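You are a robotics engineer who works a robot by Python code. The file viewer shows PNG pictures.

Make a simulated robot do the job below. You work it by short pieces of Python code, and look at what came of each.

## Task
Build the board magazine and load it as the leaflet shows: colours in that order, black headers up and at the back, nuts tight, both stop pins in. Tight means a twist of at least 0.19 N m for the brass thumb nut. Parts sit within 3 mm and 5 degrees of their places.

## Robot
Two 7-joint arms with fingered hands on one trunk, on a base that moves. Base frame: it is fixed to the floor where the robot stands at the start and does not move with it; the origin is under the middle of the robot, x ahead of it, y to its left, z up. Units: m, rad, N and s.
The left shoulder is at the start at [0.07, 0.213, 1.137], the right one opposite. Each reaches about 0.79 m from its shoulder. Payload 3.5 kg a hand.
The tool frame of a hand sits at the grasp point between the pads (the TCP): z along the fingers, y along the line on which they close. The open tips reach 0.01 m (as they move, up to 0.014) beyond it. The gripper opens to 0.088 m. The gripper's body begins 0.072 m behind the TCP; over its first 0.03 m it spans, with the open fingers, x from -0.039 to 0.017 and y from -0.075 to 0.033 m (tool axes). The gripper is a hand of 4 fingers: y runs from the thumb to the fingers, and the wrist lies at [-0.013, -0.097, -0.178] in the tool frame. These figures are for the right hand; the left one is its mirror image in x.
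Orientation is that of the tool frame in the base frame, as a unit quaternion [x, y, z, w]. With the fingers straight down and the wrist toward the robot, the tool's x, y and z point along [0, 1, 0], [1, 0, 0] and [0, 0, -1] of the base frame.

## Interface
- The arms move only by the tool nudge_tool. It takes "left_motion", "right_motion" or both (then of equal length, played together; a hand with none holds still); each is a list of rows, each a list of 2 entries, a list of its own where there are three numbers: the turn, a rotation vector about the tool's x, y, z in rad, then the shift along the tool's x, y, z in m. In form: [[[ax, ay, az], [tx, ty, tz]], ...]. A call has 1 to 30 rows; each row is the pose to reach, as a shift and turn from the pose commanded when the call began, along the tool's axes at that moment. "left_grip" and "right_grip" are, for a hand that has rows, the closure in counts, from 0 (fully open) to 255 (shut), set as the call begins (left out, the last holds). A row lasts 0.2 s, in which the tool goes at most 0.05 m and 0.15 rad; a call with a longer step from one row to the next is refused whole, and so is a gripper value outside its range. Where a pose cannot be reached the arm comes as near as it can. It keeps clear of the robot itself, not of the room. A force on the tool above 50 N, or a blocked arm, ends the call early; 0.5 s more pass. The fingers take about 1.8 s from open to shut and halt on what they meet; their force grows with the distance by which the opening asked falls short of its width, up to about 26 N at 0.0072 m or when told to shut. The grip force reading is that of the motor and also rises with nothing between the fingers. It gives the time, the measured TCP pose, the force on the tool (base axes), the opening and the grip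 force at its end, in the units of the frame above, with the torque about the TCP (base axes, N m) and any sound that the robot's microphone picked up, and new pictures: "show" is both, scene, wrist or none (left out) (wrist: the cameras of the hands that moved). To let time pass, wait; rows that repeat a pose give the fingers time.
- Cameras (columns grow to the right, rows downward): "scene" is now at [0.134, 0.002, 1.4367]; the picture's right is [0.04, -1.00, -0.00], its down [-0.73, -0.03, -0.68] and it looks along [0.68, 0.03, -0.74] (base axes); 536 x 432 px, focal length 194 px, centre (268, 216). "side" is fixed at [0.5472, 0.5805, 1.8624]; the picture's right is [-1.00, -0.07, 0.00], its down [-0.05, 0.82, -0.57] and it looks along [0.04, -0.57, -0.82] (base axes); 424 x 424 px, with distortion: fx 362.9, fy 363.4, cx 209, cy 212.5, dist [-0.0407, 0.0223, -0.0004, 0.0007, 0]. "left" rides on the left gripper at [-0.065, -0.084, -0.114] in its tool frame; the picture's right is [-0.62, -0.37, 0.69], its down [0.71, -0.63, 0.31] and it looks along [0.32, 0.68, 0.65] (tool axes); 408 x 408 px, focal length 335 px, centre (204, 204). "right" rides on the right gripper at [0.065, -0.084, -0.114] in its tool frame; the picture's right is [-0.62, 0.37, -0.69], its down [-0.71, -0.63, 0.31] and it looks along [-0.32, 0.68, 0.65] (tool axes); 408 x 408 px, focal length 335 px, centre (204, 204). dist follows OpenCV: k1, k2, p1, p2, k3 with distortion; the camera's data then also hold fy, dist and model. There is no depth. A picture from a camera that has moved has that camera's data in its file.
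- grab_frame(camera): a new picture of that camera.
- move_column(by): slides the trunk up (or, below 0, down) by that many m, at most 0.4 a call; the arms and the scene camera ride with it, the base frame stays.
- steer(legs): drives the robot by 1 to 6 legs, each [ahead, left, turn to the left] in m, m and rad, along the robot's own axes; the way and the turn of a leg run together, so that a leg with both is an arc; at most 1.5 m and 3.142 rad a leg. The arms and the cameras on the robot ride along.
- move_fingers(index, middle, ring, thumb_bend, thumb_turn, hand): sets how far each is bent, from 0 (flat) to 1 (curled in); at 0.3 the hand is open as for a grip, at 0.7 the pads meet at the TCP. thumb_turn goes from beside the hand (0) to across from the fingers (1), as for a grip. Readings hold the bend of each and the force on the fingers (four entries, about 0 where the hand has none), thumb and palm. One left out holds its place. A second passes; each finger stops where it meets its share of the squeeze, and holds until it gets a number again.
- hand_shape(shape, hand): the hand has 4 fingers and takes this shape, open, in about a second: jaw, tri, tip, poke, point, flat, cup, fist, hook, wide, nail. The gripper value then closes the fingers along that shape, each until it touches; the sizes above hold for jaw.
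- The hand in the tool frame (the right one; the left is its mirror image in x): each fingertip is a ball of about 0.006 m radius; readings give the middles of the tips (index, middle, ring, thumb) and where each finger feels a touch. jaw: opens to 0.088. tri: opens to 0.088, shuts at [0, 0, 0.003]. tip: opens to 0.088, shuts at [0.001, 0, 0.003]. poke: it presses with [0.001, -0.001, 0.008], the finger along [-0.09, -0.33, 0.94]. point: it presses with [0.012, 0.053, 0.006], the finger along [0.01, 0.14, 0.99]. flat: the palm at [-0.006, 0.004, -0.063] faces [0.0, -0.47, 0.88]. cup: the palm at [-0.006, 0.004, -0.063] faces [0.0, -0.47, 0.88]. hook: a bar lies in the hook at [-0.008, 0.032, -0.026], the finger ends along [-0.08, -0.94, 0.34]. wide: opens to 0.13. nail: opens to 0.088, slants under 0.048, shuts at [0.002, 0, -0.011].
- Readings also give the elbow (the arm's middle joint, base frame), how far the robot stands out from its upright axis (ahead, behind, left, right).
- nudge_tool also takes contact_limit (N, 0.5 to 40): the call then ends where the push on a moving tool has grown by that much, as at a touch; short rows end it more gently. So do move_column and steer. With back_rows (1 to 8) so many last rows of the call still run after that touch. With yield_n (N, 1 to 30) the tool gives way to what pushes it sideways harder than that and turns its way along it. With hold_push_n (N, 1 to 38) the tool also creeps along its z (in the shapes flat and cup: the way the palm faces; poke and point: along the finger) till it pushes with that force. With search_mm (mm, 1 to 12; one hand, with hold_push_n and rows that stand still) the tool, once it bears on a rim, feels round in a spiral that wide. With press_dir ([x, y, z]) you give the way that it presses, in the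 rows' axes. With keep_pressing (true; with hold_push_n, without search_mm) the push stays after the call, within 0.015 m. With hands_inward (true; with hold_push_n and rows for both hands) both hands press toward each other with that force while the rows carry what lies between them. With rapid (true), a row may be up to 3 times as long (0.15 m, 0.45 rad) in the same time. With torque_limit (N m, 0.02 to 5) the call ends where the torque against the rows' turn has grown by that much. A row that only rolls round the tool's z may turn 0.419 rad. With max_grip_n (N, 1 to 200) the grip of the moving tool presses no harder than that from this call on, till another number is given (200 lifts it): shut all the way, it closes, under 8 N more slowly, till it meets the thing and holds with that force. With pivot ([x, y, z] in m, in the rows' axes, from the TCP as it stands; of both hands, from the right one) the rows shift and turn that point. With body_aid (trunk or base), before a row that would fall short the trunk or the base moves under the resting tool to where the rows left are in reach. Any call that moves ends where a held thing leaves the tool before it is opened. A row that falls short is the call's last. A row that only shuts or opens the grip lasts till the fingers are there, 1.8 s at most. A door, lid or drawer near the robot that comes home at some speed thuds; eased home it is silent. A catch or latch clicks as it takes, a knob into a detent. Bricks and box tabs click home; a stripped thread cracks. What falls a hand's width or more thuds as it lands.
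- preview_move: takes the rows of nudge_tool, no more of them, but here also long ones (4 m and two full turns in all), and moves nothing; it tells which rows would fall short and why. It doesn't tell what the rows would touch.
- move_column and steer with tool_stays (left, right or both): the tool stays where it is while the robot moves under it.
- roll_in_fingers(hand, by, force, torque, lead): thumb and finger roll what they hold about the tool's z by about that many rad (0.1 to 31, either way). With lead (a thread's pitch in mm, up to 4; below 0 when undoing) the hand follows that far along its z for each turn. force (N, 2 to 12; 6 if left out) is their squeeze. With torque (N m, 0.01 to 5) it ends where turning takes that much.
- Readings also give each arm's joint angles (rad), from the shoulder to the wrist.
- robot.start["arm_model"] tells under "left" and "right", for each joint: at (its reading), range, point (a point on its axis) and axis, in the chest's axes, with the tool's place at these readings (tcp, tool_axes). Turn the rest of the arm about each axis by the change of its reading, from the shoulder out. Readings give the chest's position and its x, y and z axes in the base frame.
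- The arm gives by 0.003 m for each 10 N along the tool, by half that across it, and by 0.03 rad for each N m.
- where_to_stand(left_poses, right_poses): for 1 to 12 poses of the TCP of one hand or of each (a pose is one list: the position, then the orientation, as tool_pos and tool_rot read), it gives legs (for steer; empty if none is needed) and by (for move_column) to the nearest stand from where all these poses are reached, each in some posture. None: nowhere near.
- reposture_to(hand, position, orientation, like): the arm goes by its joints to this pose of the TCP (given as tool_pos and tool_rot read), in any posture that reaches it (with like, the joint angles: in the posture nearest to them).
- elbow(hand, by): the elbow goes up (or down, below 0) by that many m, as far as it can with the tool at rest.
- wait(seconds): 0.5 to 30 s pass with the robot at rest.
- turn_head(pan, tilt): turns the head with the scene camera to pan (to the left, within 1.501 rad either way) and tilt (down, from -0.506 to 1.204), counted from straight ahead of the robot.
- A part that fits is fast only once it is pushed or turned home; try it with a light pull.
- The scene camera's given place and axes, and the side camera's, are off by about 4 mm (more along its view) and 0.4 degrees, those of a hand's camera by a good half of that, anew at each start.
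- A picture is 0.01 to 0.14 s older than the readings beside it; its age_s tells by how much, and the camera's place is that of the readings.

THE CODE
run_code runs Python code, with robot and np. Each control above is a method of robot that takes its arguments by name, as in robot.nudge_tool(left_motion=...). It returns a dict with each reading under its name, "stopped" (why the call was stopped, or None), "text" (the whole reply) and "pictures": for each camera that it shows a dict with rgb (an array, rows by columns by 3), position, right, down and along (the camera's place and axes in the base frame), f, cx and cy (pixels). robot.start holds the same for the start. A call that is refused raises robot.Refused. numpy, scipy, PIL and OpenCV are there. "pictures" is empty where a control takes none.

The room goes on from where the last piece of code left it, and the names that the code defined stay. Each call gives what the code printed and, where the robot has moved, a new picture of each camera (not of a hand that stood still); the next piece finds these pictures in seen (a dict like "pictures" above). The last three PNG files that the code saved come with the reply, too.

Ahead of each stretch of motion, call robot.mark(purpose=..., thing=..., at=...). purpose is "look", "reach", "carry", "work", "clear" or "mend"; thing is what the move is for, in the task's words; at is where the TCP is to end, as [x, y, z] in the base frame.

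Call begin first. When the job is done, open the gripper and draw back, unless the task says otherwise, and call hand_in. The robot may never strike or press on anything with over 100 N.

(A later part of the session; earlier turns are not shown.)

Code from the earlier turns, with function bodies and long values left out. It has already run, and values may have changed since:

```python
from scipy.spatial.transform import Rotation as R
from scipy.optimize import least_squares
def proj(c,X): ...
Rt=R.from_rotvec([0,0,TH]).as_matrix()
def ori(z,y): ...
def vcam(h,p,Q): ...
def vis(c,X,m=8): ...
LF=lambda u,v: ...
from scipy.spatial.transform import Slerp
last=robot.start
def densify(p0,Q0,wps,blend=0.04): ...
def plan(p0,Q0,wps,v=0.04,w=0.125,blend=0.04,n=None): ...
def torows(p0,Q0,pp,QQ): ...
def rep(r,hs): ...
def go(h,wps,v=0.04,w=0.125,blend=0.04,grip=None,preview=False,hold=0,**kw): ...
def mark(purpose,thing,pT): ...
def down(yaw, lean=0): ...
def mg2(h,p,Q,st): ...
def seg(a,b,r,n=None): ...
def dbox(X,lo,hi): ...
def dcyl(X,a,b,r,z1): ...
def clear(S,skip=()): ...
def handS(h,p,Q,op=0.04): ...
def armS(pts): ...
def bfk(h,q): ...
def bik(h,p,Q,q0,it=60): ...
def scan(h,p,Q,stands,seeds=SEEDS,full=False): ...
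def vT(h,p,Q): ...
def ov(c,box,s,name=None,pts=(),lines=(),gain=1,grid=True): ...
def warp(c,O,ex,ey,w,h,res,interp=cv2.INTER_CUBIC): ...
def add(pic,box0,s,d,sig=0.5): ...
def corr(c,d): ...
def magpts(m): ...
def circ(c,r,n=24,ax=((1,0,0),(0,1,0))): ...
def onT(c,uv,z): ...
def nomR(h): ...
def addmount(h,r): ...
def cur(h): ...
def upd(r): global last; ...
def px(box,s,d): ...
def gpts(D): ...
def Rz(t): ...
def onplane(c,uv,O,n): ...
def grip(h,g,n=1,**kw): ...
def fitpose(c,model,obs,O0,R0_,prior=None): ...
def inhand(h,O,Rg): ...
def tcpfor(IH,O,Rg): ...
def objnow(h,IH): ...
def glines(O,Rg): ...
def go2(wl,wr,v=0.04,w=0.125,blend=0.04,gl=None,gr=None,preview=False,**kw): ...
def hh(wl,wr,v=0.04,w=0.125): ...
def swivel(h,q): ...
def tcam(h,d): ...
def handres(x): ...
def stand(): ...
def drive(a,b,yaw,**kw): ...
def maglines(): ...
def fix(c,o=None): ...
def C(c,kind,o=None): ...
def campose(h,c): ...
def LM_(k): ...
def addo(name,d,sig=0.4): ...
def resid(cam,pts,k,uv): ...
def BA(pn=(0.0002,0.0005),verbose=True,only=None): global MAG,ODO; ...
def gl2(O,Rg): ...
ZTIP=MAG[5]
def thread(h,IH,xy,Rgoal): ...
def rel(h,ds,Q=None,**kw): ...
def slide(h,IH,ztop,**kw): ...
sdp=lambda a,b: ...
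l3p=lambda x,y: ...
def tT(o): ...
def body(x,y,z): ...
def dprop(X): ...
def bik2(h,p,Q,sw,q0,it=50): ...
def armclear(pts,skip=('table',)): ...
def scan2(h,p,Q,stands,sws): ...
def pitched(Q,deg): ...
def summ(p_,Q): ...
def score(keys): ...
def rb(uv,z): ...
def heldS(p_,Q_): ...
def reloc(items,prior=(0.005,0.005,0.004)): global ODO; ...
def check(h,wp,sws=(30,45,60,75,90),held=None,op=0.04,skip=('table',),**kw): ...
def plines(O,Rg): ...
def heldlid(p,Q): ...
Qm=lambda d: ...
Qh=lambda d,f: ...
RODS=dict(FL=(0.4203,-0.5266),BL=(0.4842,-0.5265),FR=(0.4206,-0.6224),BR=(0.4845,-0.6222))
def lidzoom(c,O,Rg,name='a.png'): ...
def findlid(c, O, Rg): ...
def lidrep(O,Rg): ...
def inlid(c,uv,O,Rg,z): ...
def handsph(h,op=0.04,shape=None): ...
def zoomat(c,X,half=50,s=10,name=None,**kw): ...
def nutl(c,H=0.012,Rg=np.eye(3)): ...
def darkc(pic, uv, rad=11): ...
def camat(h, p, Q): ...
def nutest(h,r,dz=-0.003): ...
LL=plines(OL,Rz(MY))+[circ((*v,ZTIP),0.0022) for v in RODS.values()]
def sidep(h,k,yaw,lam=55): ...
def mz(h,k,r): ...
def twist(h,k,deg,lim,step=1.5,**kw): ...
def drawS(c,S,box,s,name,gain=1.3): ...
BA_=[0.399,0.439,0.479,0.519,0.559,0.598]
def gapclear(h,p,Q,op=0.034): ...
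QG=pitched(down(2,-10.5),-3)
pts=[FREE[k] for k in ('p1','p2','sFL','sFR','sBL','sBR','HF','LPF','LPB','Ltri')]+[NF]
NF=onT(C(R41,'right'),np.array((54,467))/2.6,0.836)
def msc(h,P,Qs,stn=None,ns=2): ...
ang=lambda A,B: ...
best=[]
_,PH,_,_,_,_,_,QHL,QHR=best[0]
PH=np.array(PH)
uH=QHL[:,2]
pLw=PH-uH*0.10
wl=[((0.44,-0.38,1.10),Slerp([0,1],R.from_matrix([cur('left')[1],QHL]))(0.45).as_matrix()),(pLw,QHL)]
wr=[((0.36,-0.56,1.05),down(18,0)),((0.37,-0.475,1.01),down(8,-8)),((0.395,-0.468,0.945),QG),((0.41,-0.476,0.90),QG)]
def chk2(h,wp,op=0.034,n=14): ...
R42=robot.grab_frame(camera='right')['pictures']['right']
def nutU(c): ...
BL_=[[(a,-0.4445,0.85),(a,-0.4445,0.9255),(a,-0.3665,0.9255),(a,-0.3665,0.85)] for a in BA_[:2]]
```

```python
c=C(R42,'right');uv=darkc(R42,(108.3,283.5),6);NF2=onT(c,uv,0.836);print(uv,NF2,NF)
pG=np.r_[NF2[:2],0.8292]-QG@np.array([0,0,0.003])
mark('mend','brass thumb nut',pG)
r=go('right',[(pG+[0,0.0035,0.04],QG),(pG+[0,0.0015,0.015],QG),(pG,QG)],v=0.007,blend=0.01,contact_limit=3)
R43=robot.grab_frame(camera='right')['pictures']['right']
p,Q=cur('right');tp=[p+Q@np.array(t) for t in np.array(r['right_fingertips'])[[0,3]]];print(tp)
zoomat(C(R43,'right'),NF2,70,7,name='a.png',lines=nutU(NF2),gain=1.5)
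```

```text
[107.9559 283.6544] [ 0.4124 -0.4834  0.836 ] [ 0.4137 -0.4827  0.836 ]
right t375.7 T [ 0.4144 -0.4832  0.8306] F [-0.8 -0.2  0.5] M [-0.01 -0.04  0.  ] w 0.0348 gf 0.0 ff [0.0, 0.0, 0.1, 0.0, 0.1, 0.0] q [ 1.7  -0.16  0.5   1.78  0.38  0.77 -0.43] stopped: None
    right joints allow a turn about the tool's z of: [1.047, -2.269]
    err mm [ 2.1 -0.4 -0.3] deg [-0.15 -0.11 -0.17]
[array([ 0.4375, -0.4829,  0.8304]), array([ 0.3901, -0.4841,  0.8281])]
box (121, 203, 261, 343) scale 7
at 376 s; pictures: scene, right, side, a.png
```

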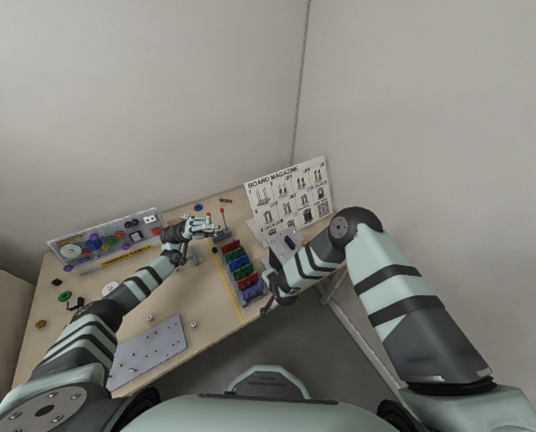

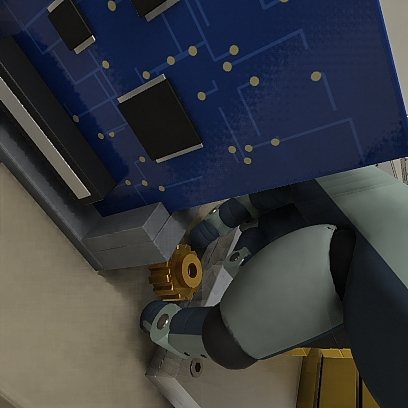

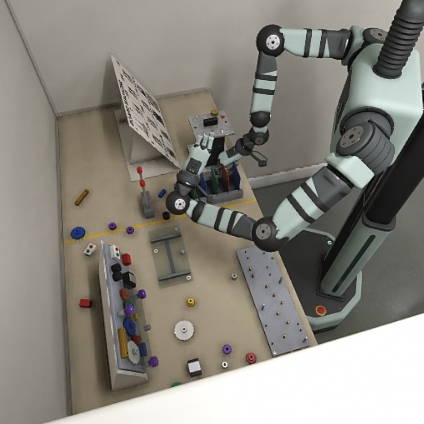

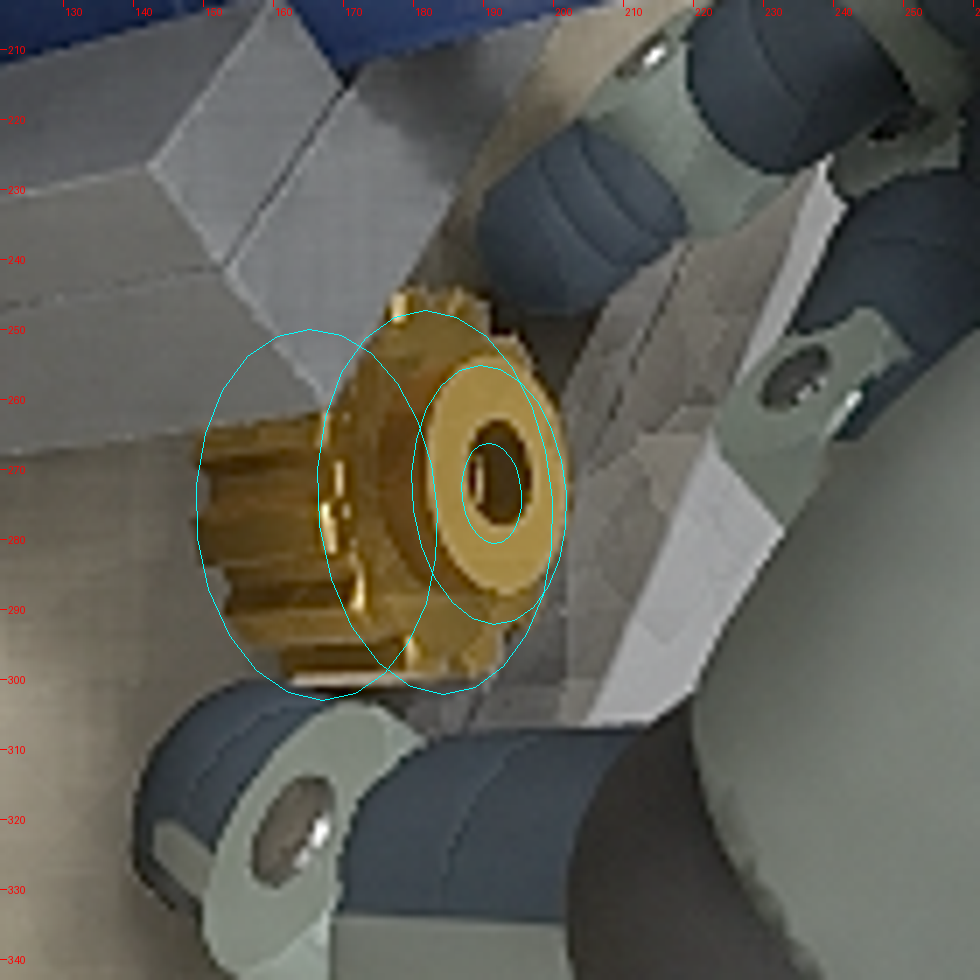

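```python
print(onT(C(R43,'right'),(192.3,270.6),0.836))
p,Q=cur('right');Qn=pitched(Q,2.0);pn=p+[0,0.0002,-0.0006]
mark('mend','brass thumb nut',pn)
rows=torows(p,Q,[pn]*8,[Qn]*8)
r=upd(robot.nudge_tool(right_motion=rows,right_grip=255,max_grip_n=7));rep(r,['right']);print(r['right_fingertips'])
R44=robot.grab_frame(camera='right')['pictures']['right']
zoomat(C(R44,'right'),NF2,70,7,name='a.png',gain=1.5)
```

```text
[ 0.4138 -0.4831  0.836 ]
right t377.4 T [ 0.4133 -0.4829  0.8319] F [ 1.   0.1 -0.8] M [ 0.03  0.02 -0.01] w 0.0202 gf 7.4 ff [6.9, 0.1, 0.1, 0.1, 7.0, 0.1] q [ 1.71 -0.16  0.52  1.77  0.42  0.73 -0.41] stopped: None
    left_mean force: [-0.38, -0.07, 0.03] | right_mean force: [-0.03, 0.36, -0.04] | right_touch: [[0.0004, 0.0113, 0.0026], -, -, [-0.001, -0.0129, 0.0017]] | right joints allow a turn about the tool's z of: [1.047, -2.443]
[[0.0003, 0.014, 0.0028], [-0.0072, -0.0029, -0.0462], [-0.0206, -0.0062, -0.0519], [0.0004, -0.0179, 0.0022]]
box (125, 203, 265, 343) scale 7
at 377 s; pictures: scene, right, side, a.png
```

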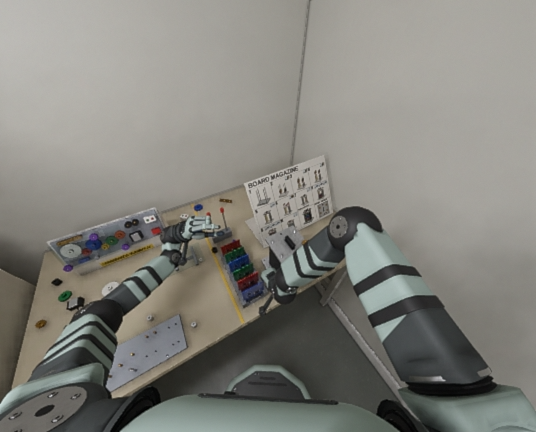

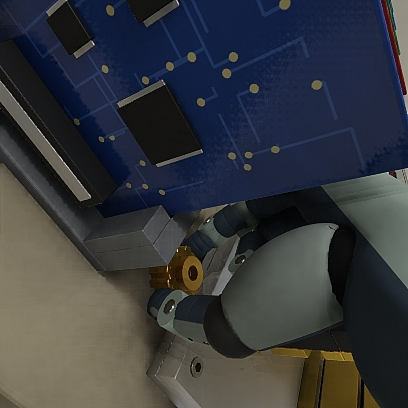

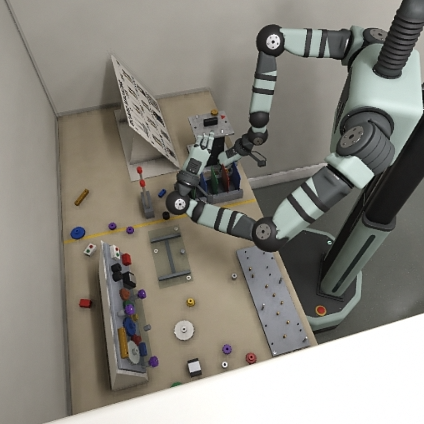

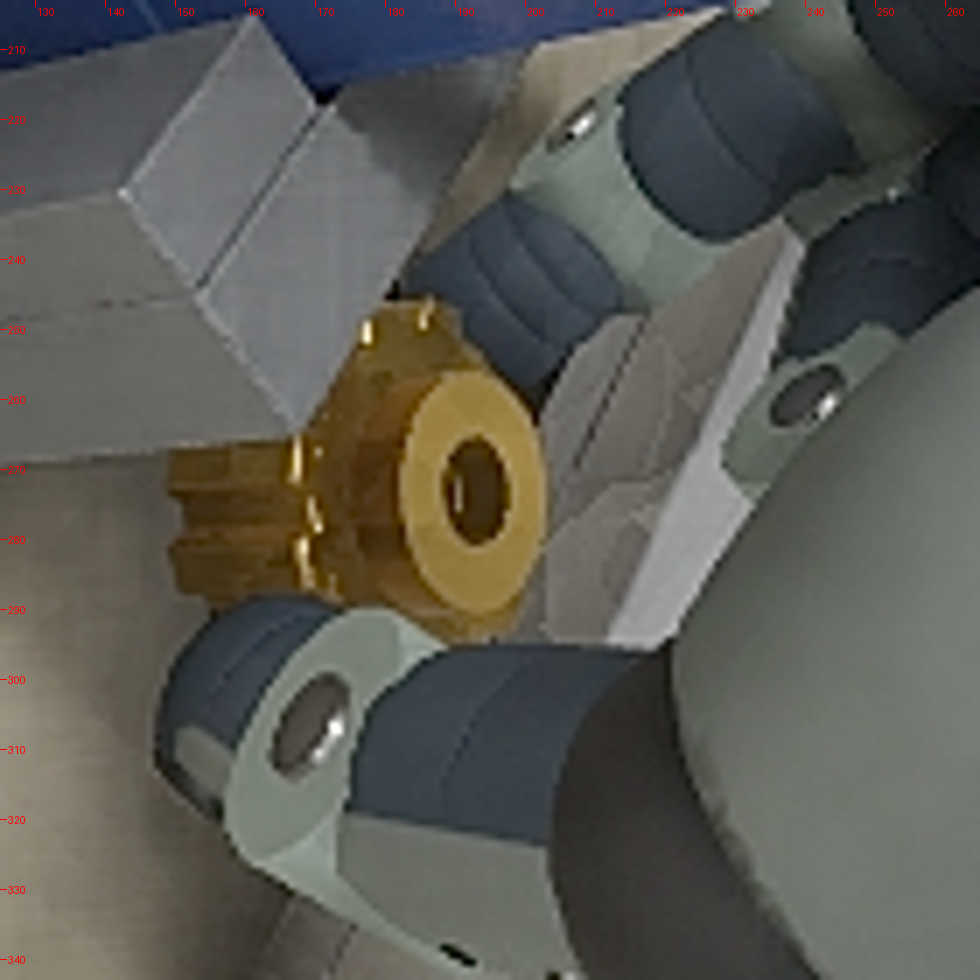

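```python
p,Q=cur('right')
ctop=onT(C(R44,'right'),(193,273.2),0.836);print(ctop)
NIH=(Q.T@(ctop-[0,0,0.009]-p),Q.T@np.array([0,0,1.]));print(NIH)   # head centre and collar direction in the right tool
# turn QHR a little so that the nut's collar direction is uH
v_=QHR@NIH[1];ax=np.cross(v_,uH);QR2=R.from_rotvec(ax/np.linalg.norm(ax)*np.arcsin(np.linalg.norm(ax))).as_matrix()@QHR
pR2=PH-QR2@NIH[0]
sl=lambda A,B,f:Slerp([0,1],R.from_matrix([A,B]))(f).as_matrix()
wr1=[(p+[0,0.0015,0.015],Q),(p+[-0.001,0.0035,0.04],Q),((0.409,-0.476,0.90),Q),((0.40,-0.468,0.945),Q)]
wr=wr1+[((0.395,-0.465,1.02),Q),((0.42,-0.475,1.10),sl(Q,QR2,0.35)),(pR2,QR2)]
chk2('right',wr,0.024,24);go('right',wr,preview=True)
print(hh([(cur('left')[0]+[0,0,0.001],None)],wr))
```

```text
[ 0.4114 -0.4823  0.836 ]
(array([ 0.0006, -0.0018,  0.0039]), array([-0.1848,  0.019 , -0.9826]))
right [(4, 11), (5, 28), (7, 16), (12, 17), (13, 16), (33, 24), (43, 44), (56, 52), (66, 60), (76, 68), (87, 77), (95, 84), (101, 89), (106, 94), (111, 99), (115, 103), (119, 107), (123, 108), (122, 107), (121, 106), (119, 106), (111, 105), (105, 99), (101, 96)]
19 rows; every row is in reach
right fingertips at the last pose, as now bent (base frame): [[0.596, -0.283, 1.135], [0.569, -0.327, 1.131], [0.568, -0.336, 1.118], [0.566, -0.277, 1.125]]
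[0.189 0.173 0.152 0.131 0.115 0.104 0.1   0.1   0.104 0.106 0.104 0.101 0.098 0.096 0.094 0.092 0.09  0.088 0.085]
at 377 s; pictures: scene, side
```

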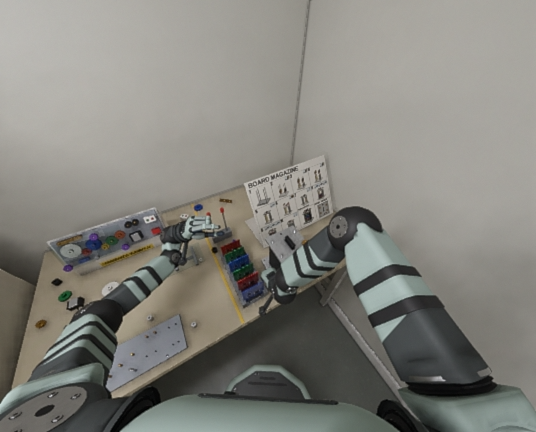

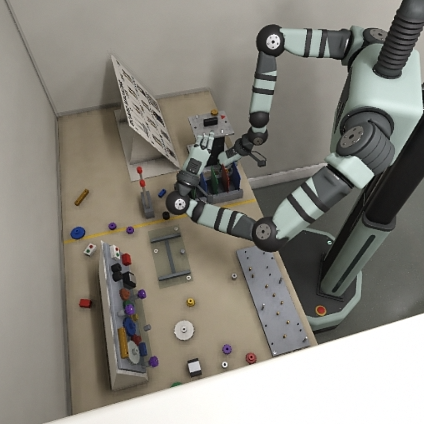

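```python
mark('mend','brass thumb nut',pR2)
r=go('right',wr,v=0.014,w=0.125,blend=0.02)
pL1=PH-uH*0.033
r=go('left',[(pL1,QHL)],v=0.02)
rep(r,['right'])
L45=robot.grab_frame(camera='left')['pictures']['left'];R45=robot.grab_frame(camera='right')['pictures']['right']
def nutA(c,ax):
    # c: head centre, ax: collar direction
    Rg=ori(ax,[0.3,0.2,1]);f=lambda z,r_:c+circ((0,0,z),r_)@Rg.T
    return [f(-0.005,0.0031),f(-0.005,0.012),f(0.005,0.012),f(0.009,0.008),f(0.009,0.0031)]
p,Q=cur('right');nc=p+Q@NIH[0];na=Q@NIH[1];print(nc,na,uH)
zoomat(C(R45,'right'),nc,70,7,name='a.png',lines=nutA(nc,na),gain=1.5)
zoomat(C(L45,'left'),nc,70,7,name='b.png',lines=nutA(nc,na),gain=1.5)
```

```text
right t383.9 T [ 0.4592 -0.4547  1.1306] F [ 0.7  0.1 -1. ] M [ 0.02 -0.06  0.02] w 0.0179 gf 7.3 ff [6.3, 0.1, 0.0, 0.0, 6.6, 0.0] q [ 1.51  0.68  0.95  2.08 -0.77  0.35 -0.74] stopped: None
    right_touch: [[-0.0006, 0.012, 0.0032], -, -, [-0.0015, -0.0131, 0.0037]] | right joints allow a turn about the tool's z of: [4.363, -3.491]
    err mm [-0.1  1.6 -0.2] deg [ 0.15 -0.04  0.13]
left t385.4 T [ 0.478  -0.4208  1.1278] F [0.  0.4 0.2] M [-0.05 -0.02  0.  ] w 0.0345 gf 0.0 ff [0.0, 0.0, 0.0, 0.0, 0.0, 0.1] q [ 0.8   0.65  1.9   1.27 -0.96 -1.36 -1.49] stopped: None
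    right_touch: [[-0.0006, 0.0118, 0.0038], -, -, [-0.0015, -0.0133, 0.003]] | left joints allow a turn about the tool's z of: [1.571, -6.109]
    err mm [0.8 0.  0.5] deg [ 0.04 -0.05 -0.08]
right t385.4 T [ 0.4604 -0.4564  1.1323] F [-0.1  0.6 -0.3] M [0.01 0.02 0.02] w 0.0179 gf 7.0 ff [6.5, 0.0, 0.0, 0.0, 6.5, 0.0] q [ 1.51  0.68  0.95  2.07 -0.77  0.35 -0.74] stopped: None
    right_touch: [[-0.0006, 0.0118, 0.0038], -, -, [-0.0015, -0.0133, 0.003]] | left joints allow a turn about the tool's z of: [1.571, -6.109]
[ 0.4607 -0.4492  1.1309] [-0.4979 -0.8672 -0.0031] [-0.5   -0.866 -0.   ]
box (107, 204, 247, 344) scale 7
box (190, 205, 330, 345) scale 7
at 385 s; pictures: scene, right, left, side, a.png, b.png
```

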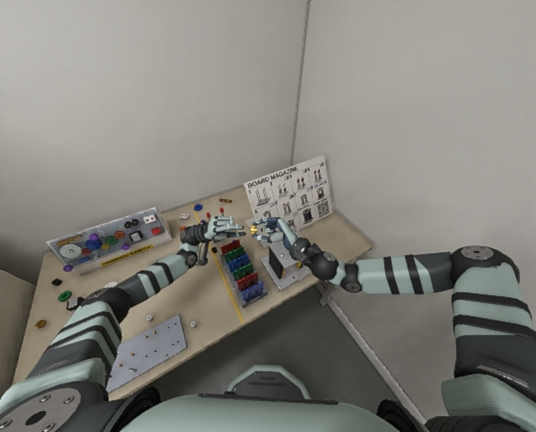

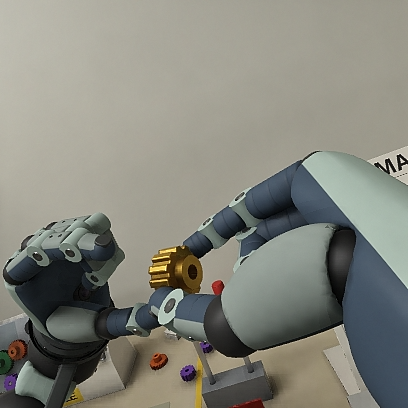

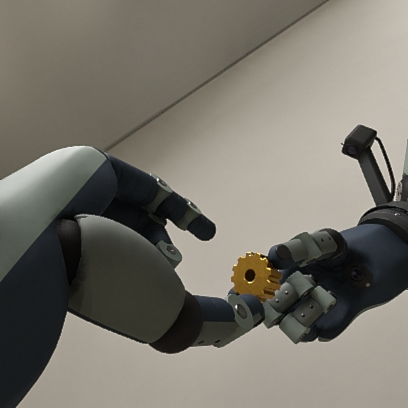

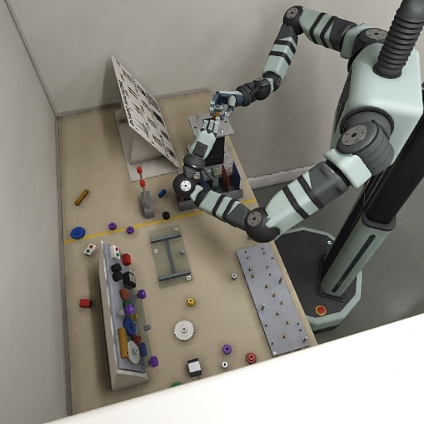

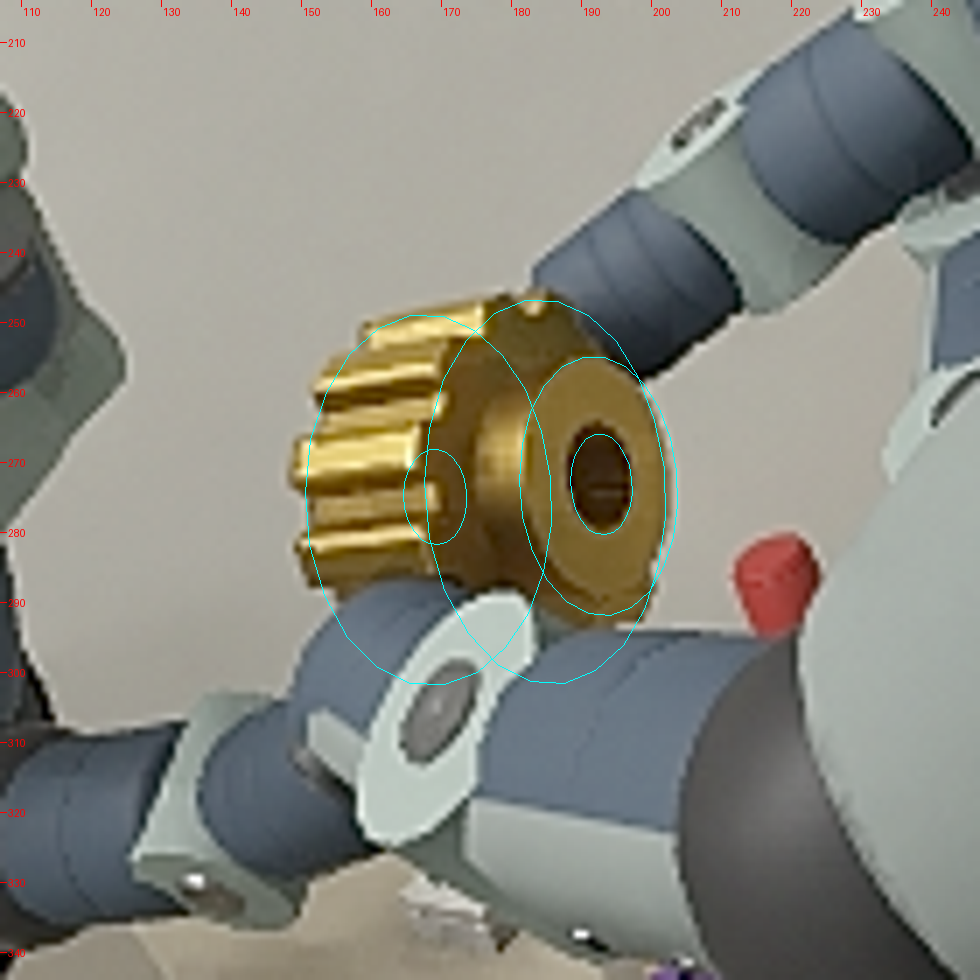

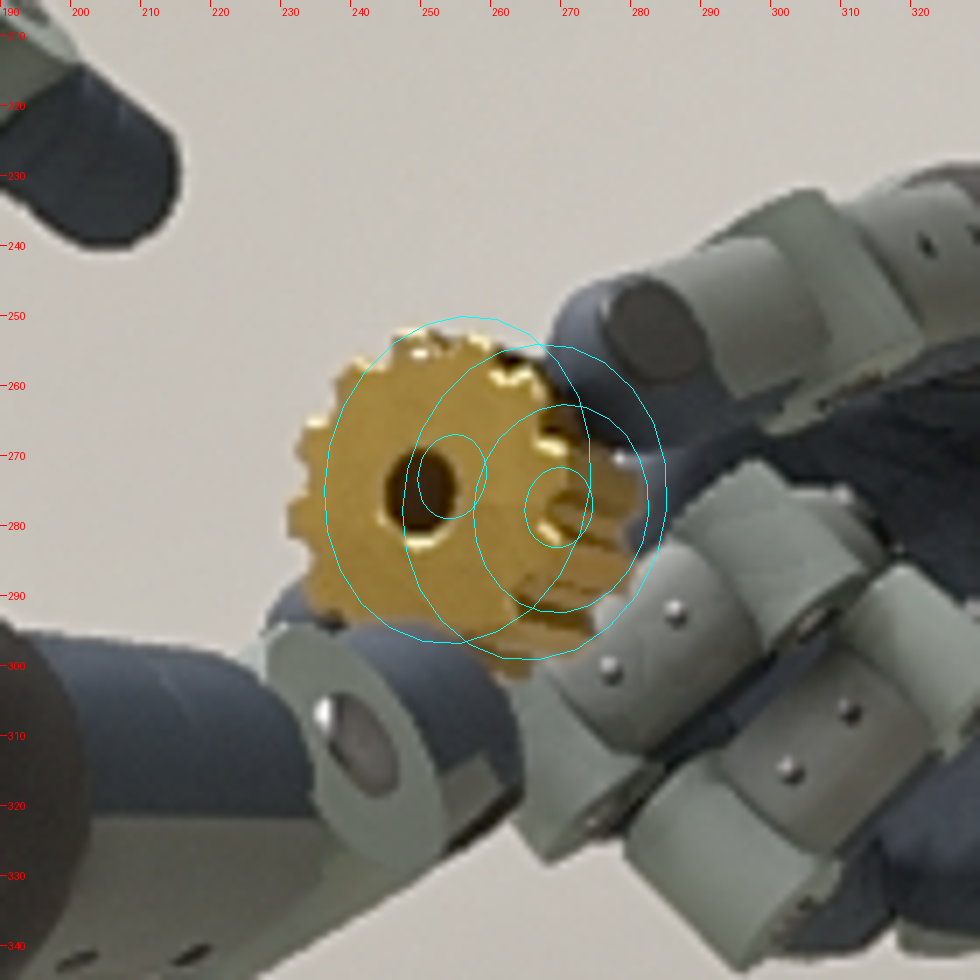

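```python
pl,Ql=cur('left');tl=[pl+Ql@np.array(t) for t in last['left_fingertips']]
cR=C(R45,'right');cL=C(L45,'left')
drawS(cR,np.c_[tl,[0.006]*4],(0,190,200,370),5.5,'a.png',gain=1.6)
p,Q=cur('right');tr=[p+Q@np.array(t) for t in last['right_fingertips']]
drawS(cL,np.r_[np.c_[tr,[0.006]*4],np.c_[tl,[0.006]*4]],(170,190,350,350),6,'b.png',gain=1.6)
```

```text
at 385 s; pictures: a.png, b.png
```

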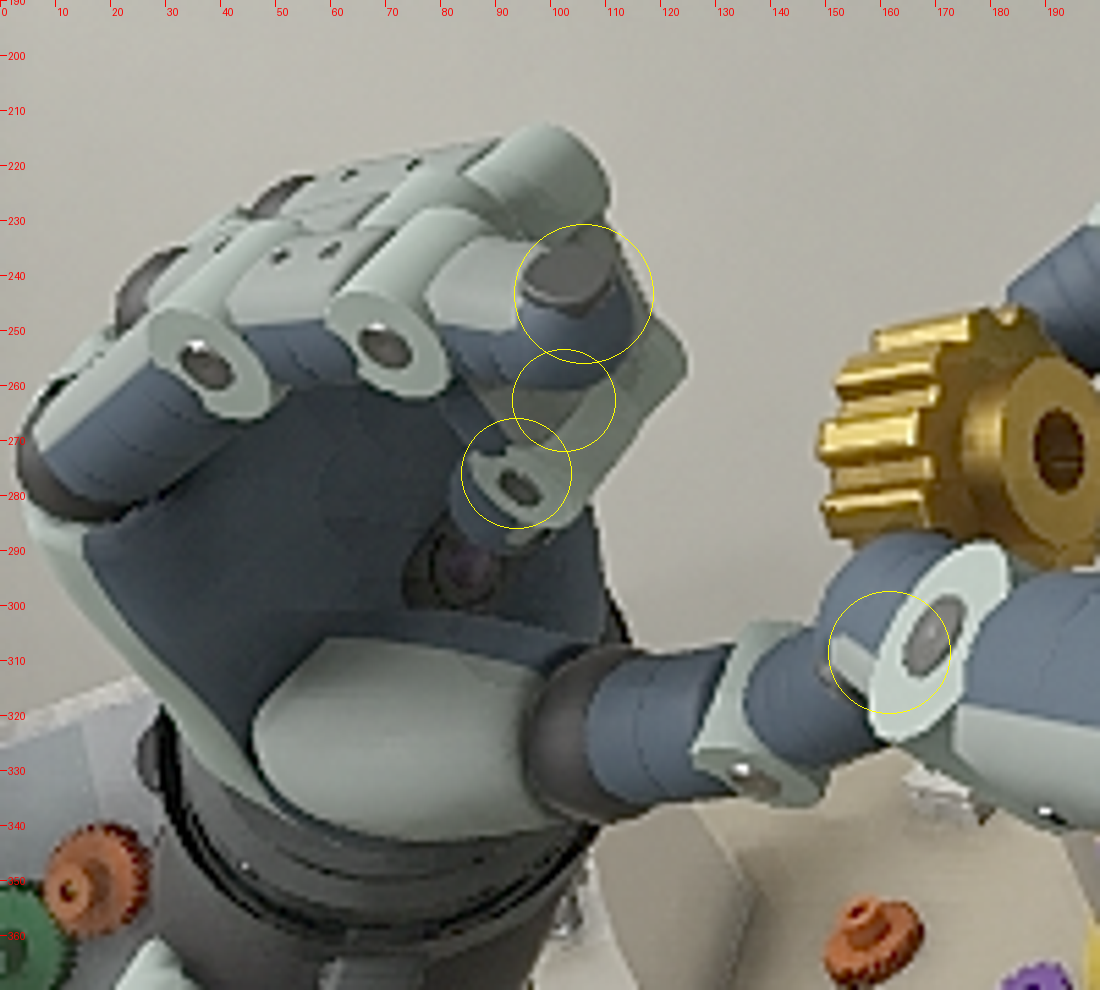

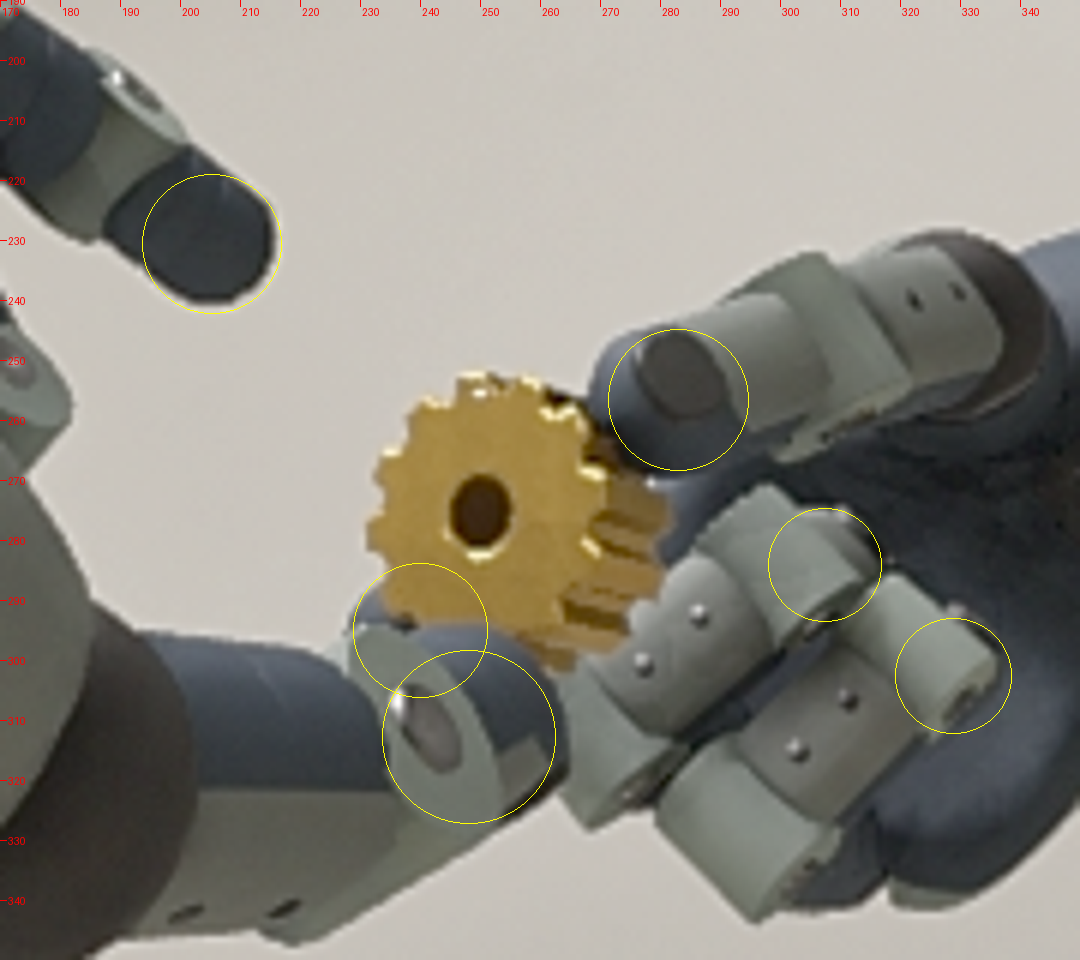

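```python
def f(d): return np.r_[proj(cL,(nc-na*0.005-d)@Rt.T)-[250.0,275.3],0.6*(proj(cR,(tl[0]+d)@Rt.T)-[104.3,248.5]),d/0.003*0.5]
s=least_squares(f,np.zeros(3),x_scale=0.001);dL=s.x;print(np.round(dL*1000,1),np.round(s.fun,1),'in left tool',np.round(Ql.T@dL*1000,1))
ncL=nc-dL
pL2=ncL-QHL@np.array([0,0,0.0022])
mark('mend','brass thumb nut',pL2)
r=go('left',[(pL2-uH*0.015,QHL),(pL2,QHL)],v=0.007,blend=0.005,contact_limit=3)
L46=robot.grab_frame(camera='left')['pictures']['left'];R46=robot.grab_frame(camera='right')['pictures']['right']
zoomat(C(L46,'left'),ncL,70,7,name='b.png',lines=nutA(ncL,na),gain=1.5)
zoomat(C(R46,'right'),nc,70,7,name='a.png',gain=1.5)
```

```text
[-2.2  0.8 -1.5] [ 0.   0.   0.  -0.  -0.4  0.1 -0.2] in left tool [-2.7 -0.7  0.4]
left t387.7 T [ 0.4642 -0.4457  1.1315] F [-0.4 -1.1 -0.3] M [ 0.03 -0.    0.01] w 0.0345 gf 0.0 ff [0.0, 0.0, 0.0, 0.0, 0.0, 0.0] q [ 0.86  0.61  1.8   1.28 -0.96 -1.28 -1.55] stopped: None
    right_touch: [[0.0018, 0.0104, 0.0041], -, -, [-0.0002, -0.0132, 0.0038]] | left joints allow a turn about the tool's z of: [1.396, -5.934]
    err mm [ 0.3  2.3 -0.4] deg [ 0.04 -0.18  0.08]
box (154, 197, 294, 337) scale 7
box (107, 204, 247, 344) scale 7
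at 388 s; pictures: scene, left, side, b.png, a.png
```

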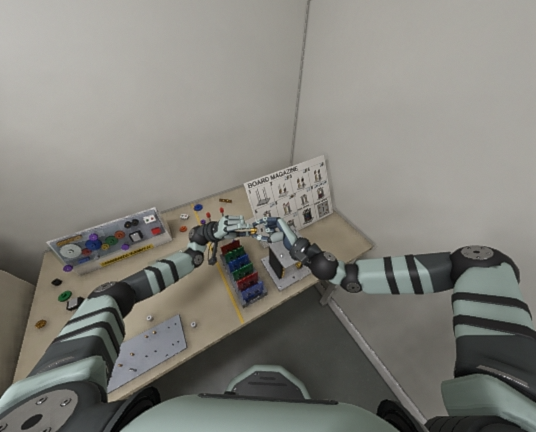

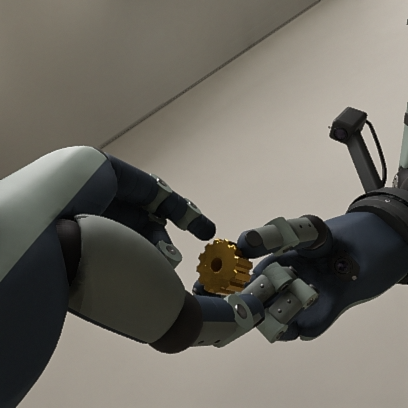

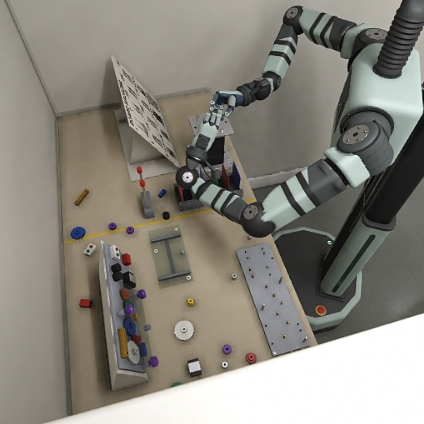

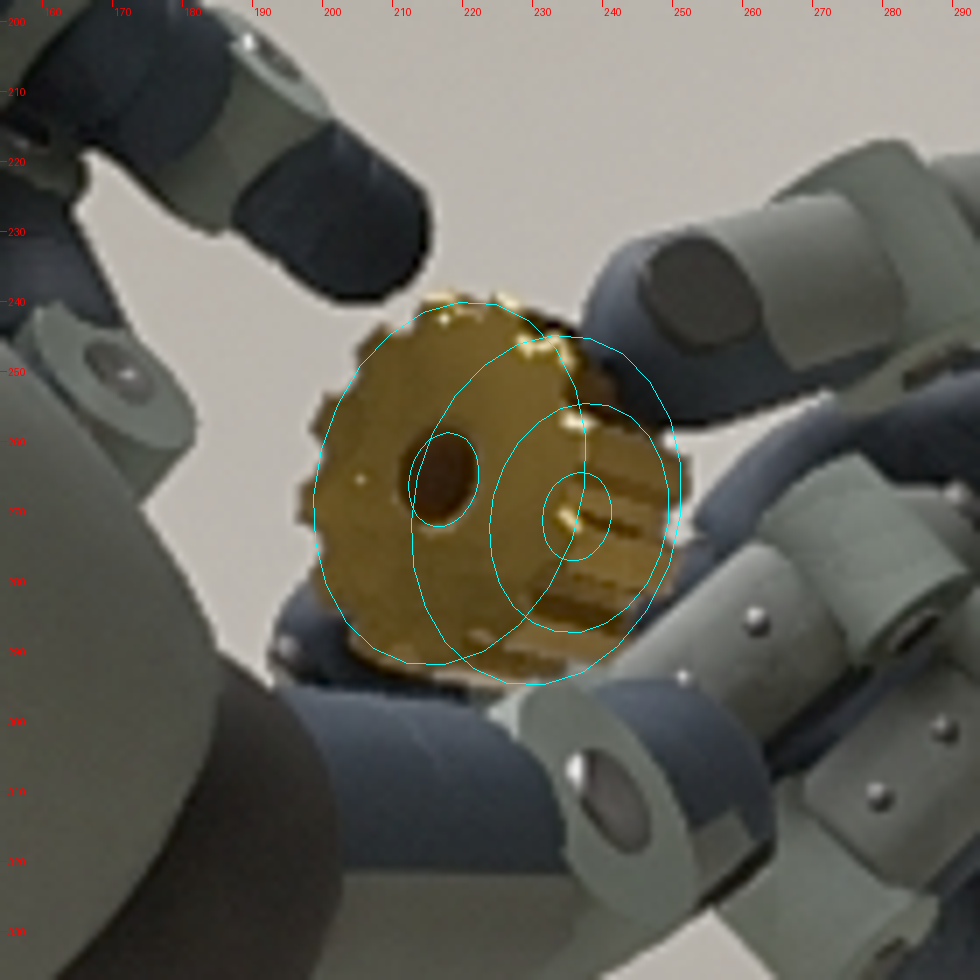

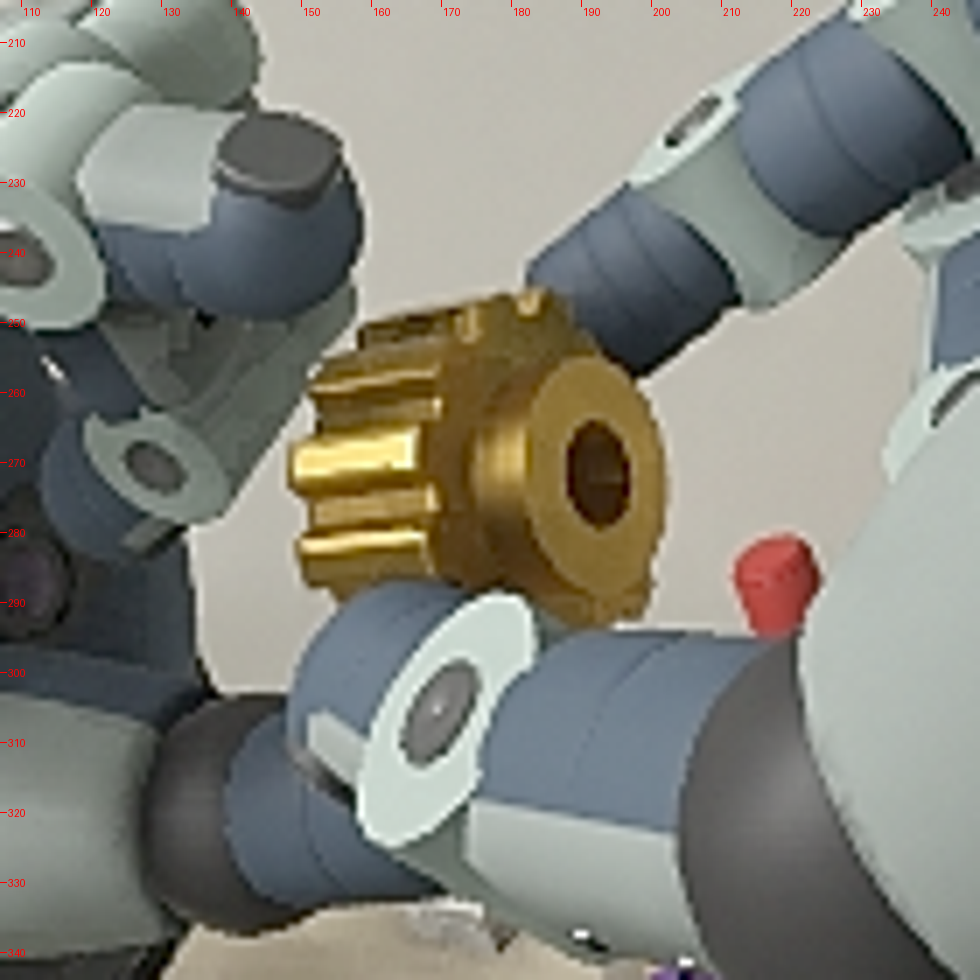

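```python
pl,Ql=cur('left');tl=[pl+Ql@np.array(t) for t in last['left_fingertips']]
cR=C(R46,'right');cL=C(L46,'left');p,Q=cur('right');nc=p+Q@NIH[0]
def f(d): return np.r_[proj(cL,(nc-na*0.005-d)@Rt.T)-[216.7,265.0],0.6*(proj(cR,(tl[0]+d)@Rt.T)-[146.5,237.5]),d/0.003*0.5]
s=least_squares(f,np.zeros(3),x_scale=0.001);dL=s.x;print(np.round(dL*1000,1),np.round(s.fun,1))
ncL=nc-dL;e=Ql.T@(ncL-pl);print('nut centre in left tool',np.round(e*1000,1))
d=(e-[0,-0.0003,0.0022])*0.85
mark('mend','brass thumb nut',pl+Ql@d)
r=upd(robot.nudge_tool(left_motion=[[[0,0,0],d.tolist()]]*9,left_grip=255,max_grip_n=7));rep(r,['left','right']);print(r['left_fingertips'])
L47=robot.grab_frame(camera='left')['pictures']['left'];R47=robot.grab_frame(camera='right')['pictures']['right']
zoomat(C(L47,'left'),ncL,70,7,name='b.png',lines=nutA(ncL,na),gain=1.5)
zoomat(C(R47,'right'),nc,70,7,name='a.png',gain=1.5)
```

```text
[-2.3  0.4 -1.6] [ 0.1  0.1  0.1  0.1 -0.4  0.1 -0.3]
nut centre in left tool [1.  0.2 4. ]
left t389.7 T [ 0.4646 -0.4486  1.1317] F [-1.3 -0.8  0.7] M [0.02 0.02 0.01] w 0.0192 gf 7.2 ff [7.1, 0.1, 0.1, 0.0, 6.3, 0.1] q [ 0.87  0.61  1.8   1.27 -0.96 -1.28 -1.55] stopped: None
right t389.7 T [ 0.4604 -0.4563  1.1322] F [-0.1 -0.1 -0.6] M [ 0.    0.03 -0.04] w 0.0175 gf 7.0 ff [6.5, 0.1, 0.0, 0.0, 6.1, 0.2] q [ 1.51  0.68  0.95  2.07 -0.77  0.35 -0.74] stopped: None
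    left_mean force: [-0.64, -0.11, 0.7] | left_touch: [[-0.0007, 0.0106, 0.0032], -, -, [-0.0001, -0.0133, 0.0014]] | right_mean force: [0.44, 0.09, -1.19] | right_touch: [[0.001, 0.0113, 0.005], -, -, [-0.0005, -0.013, 0.0029]] | left joints allow a turn about the tool's z of: [1.396, -5.934]
[[-0.0002, 0.0149, 0.0032], [0.006, -0.0035, -0.0481], [0.021, -0.0056, -0.0535], [0.0001, -0.0171, 0.0026]]
box (153, 194, 293, 334) scale 7
box (108, 204, 248, 344) scale 7
at 390 s; pictures: scene, left, side, b.png, a.png
```

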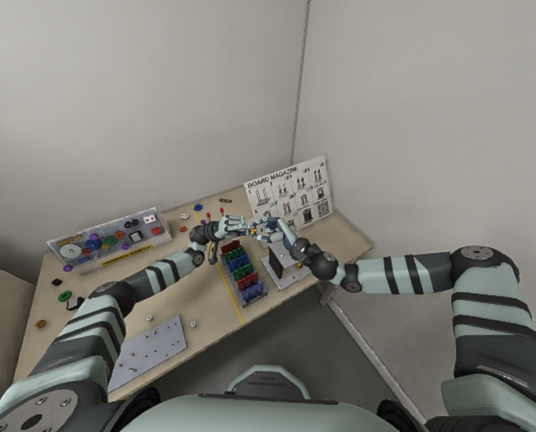

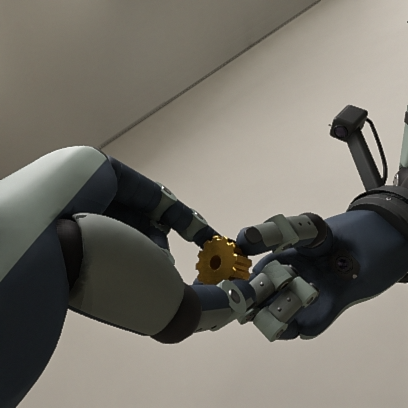

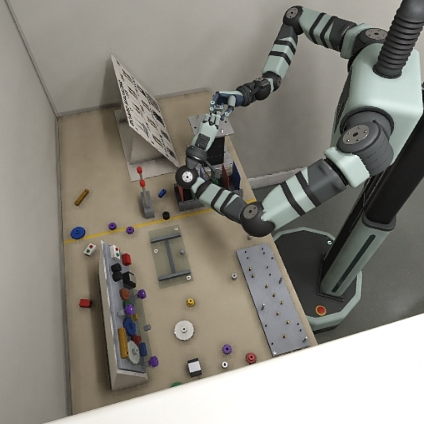

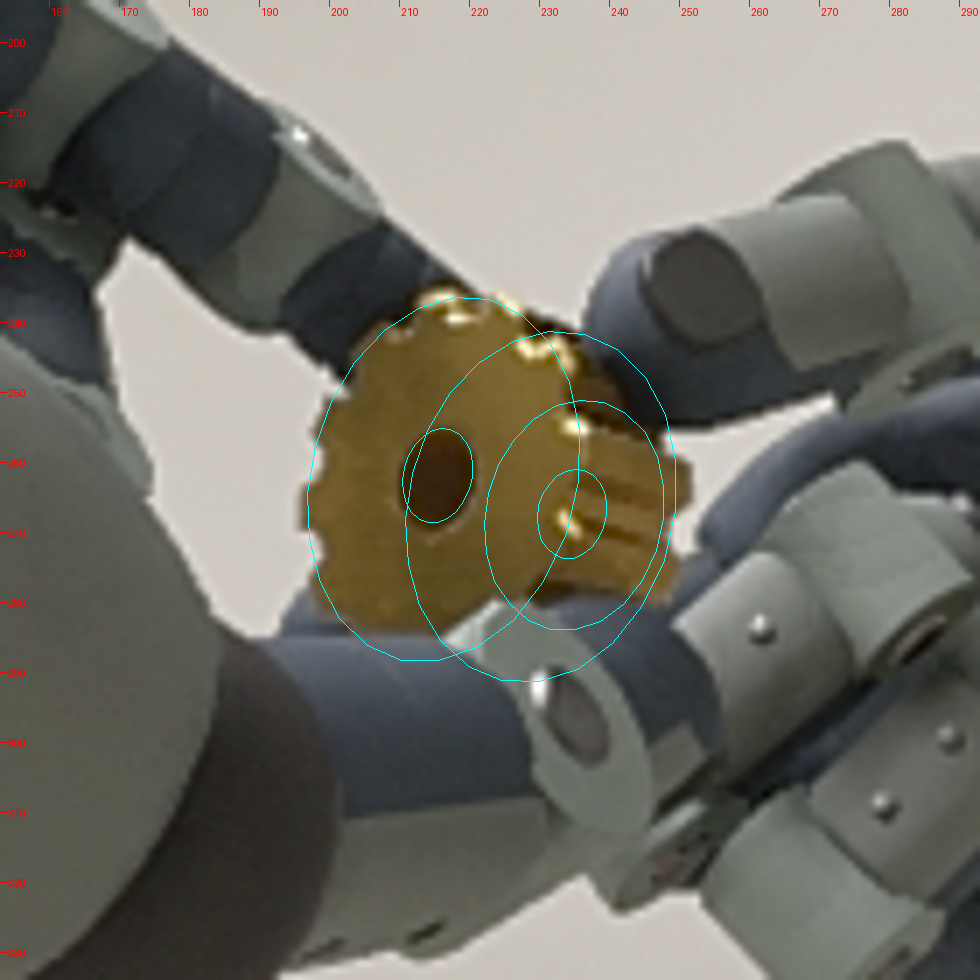

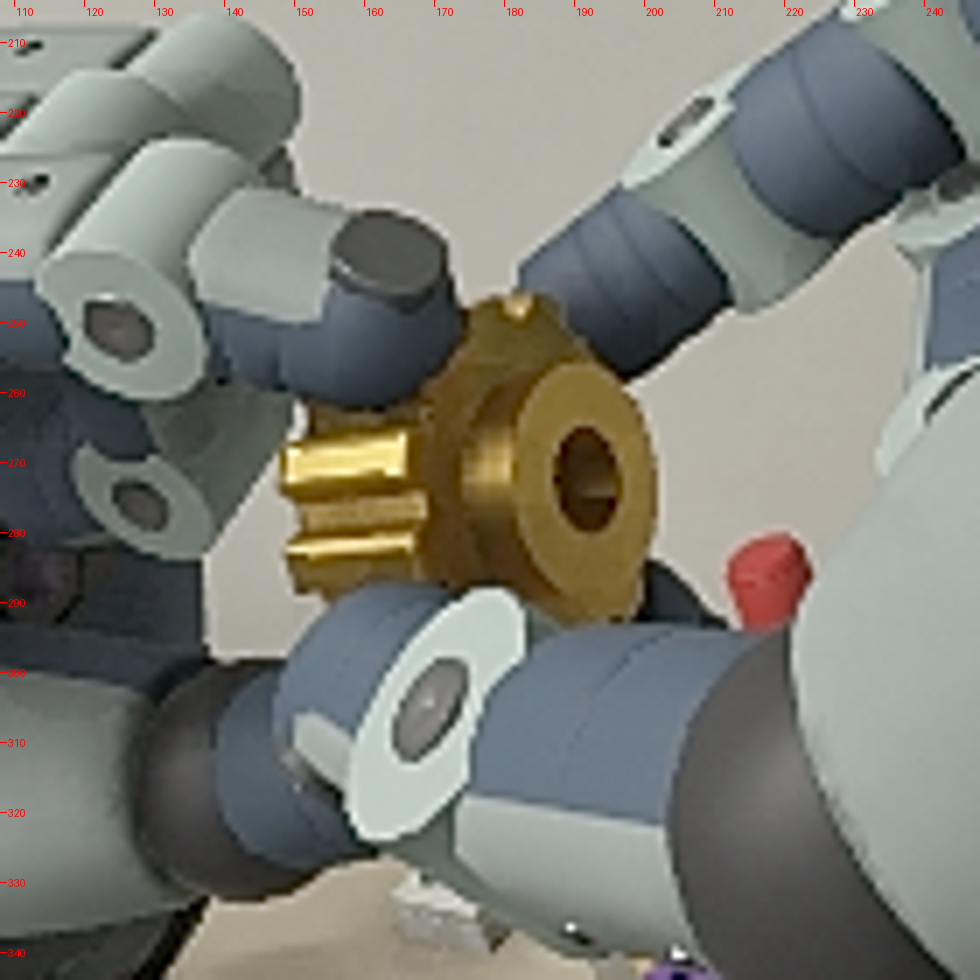

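```python
pR0,QR0=cur('right');pL0,QL0=cur('left')
pRw=np.array([0.42,-0.735,1.05]);QRw=down(12,45)
cw=camat('right',pRw,QRw)
for k in RODS: print(k,proj(cw,np.array([*RODS[k],ZTIP])@Rt.T))
hL=np.array([*RODS['BR'],ZTIP+0.0115+0.012]);QLr=down(-105)
wr=[(pR0+uH*0.05,QR0),((0.41,-0.64,1.11),sl(QR0,QRw,0.6)),(pRw,QRw)]
wl=[(pL0+[0.005,0,0],sl(QL0,QLr,0.25)),((0.48,-0.53,1.10),sl(QL0,QLr,0.7)),(hL+[0,0.02,0.03],QLr),(hL,QLr)]
print(hh(wl,wr));chk2('left',wl,0.024);chk2('right',wr);go2(wl,wr,preview=True)
```

```text
FL [-32.2947 174.0425]
BL [ 38.348  138.3327]
FR [ 49.3628 228.4911]
BR [117.0744 179.8459]
[0.022 0.03  0.046 0.062 0.066 0.067 0.069 0.072 0.075 0.077 0.078 0.077 0.073 0.068 0.058 0.055]
left [(97, 115), (116, 120), (132, 121), (130, 119), (120, 108), (111, 98), (103, 89), (96, 82), (90, 75), (82, 67), (73, 54), (63, 43), (43, 28), (27, 13)]
right [(103, 98), (106, 95), (110, 94), (114, 92), (115, 92), (113, 93), (112, 92), (108, 95), (102, 89), (95, 84), (92, 83), (95, 86), (98, 73), (101, 64)]
16 rows; every row is in reach
left fingertips at the last pose, as now bent (base frame): [[0.658, -0.449, 1.024], [0.664, -0.431, 1.075], [0.678, -0.428, 1.08], [0.656, -0.418, 1.025]]
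right fingertips at the last pose, as now bent (base frame): [[0.646, -0.552, 1.048], [0.653, -0.597, 1.08], [0.659, -0.61, 1.075], [0.618, -0.569, 1.048]]
at 390 s; pictures: scene, side
```

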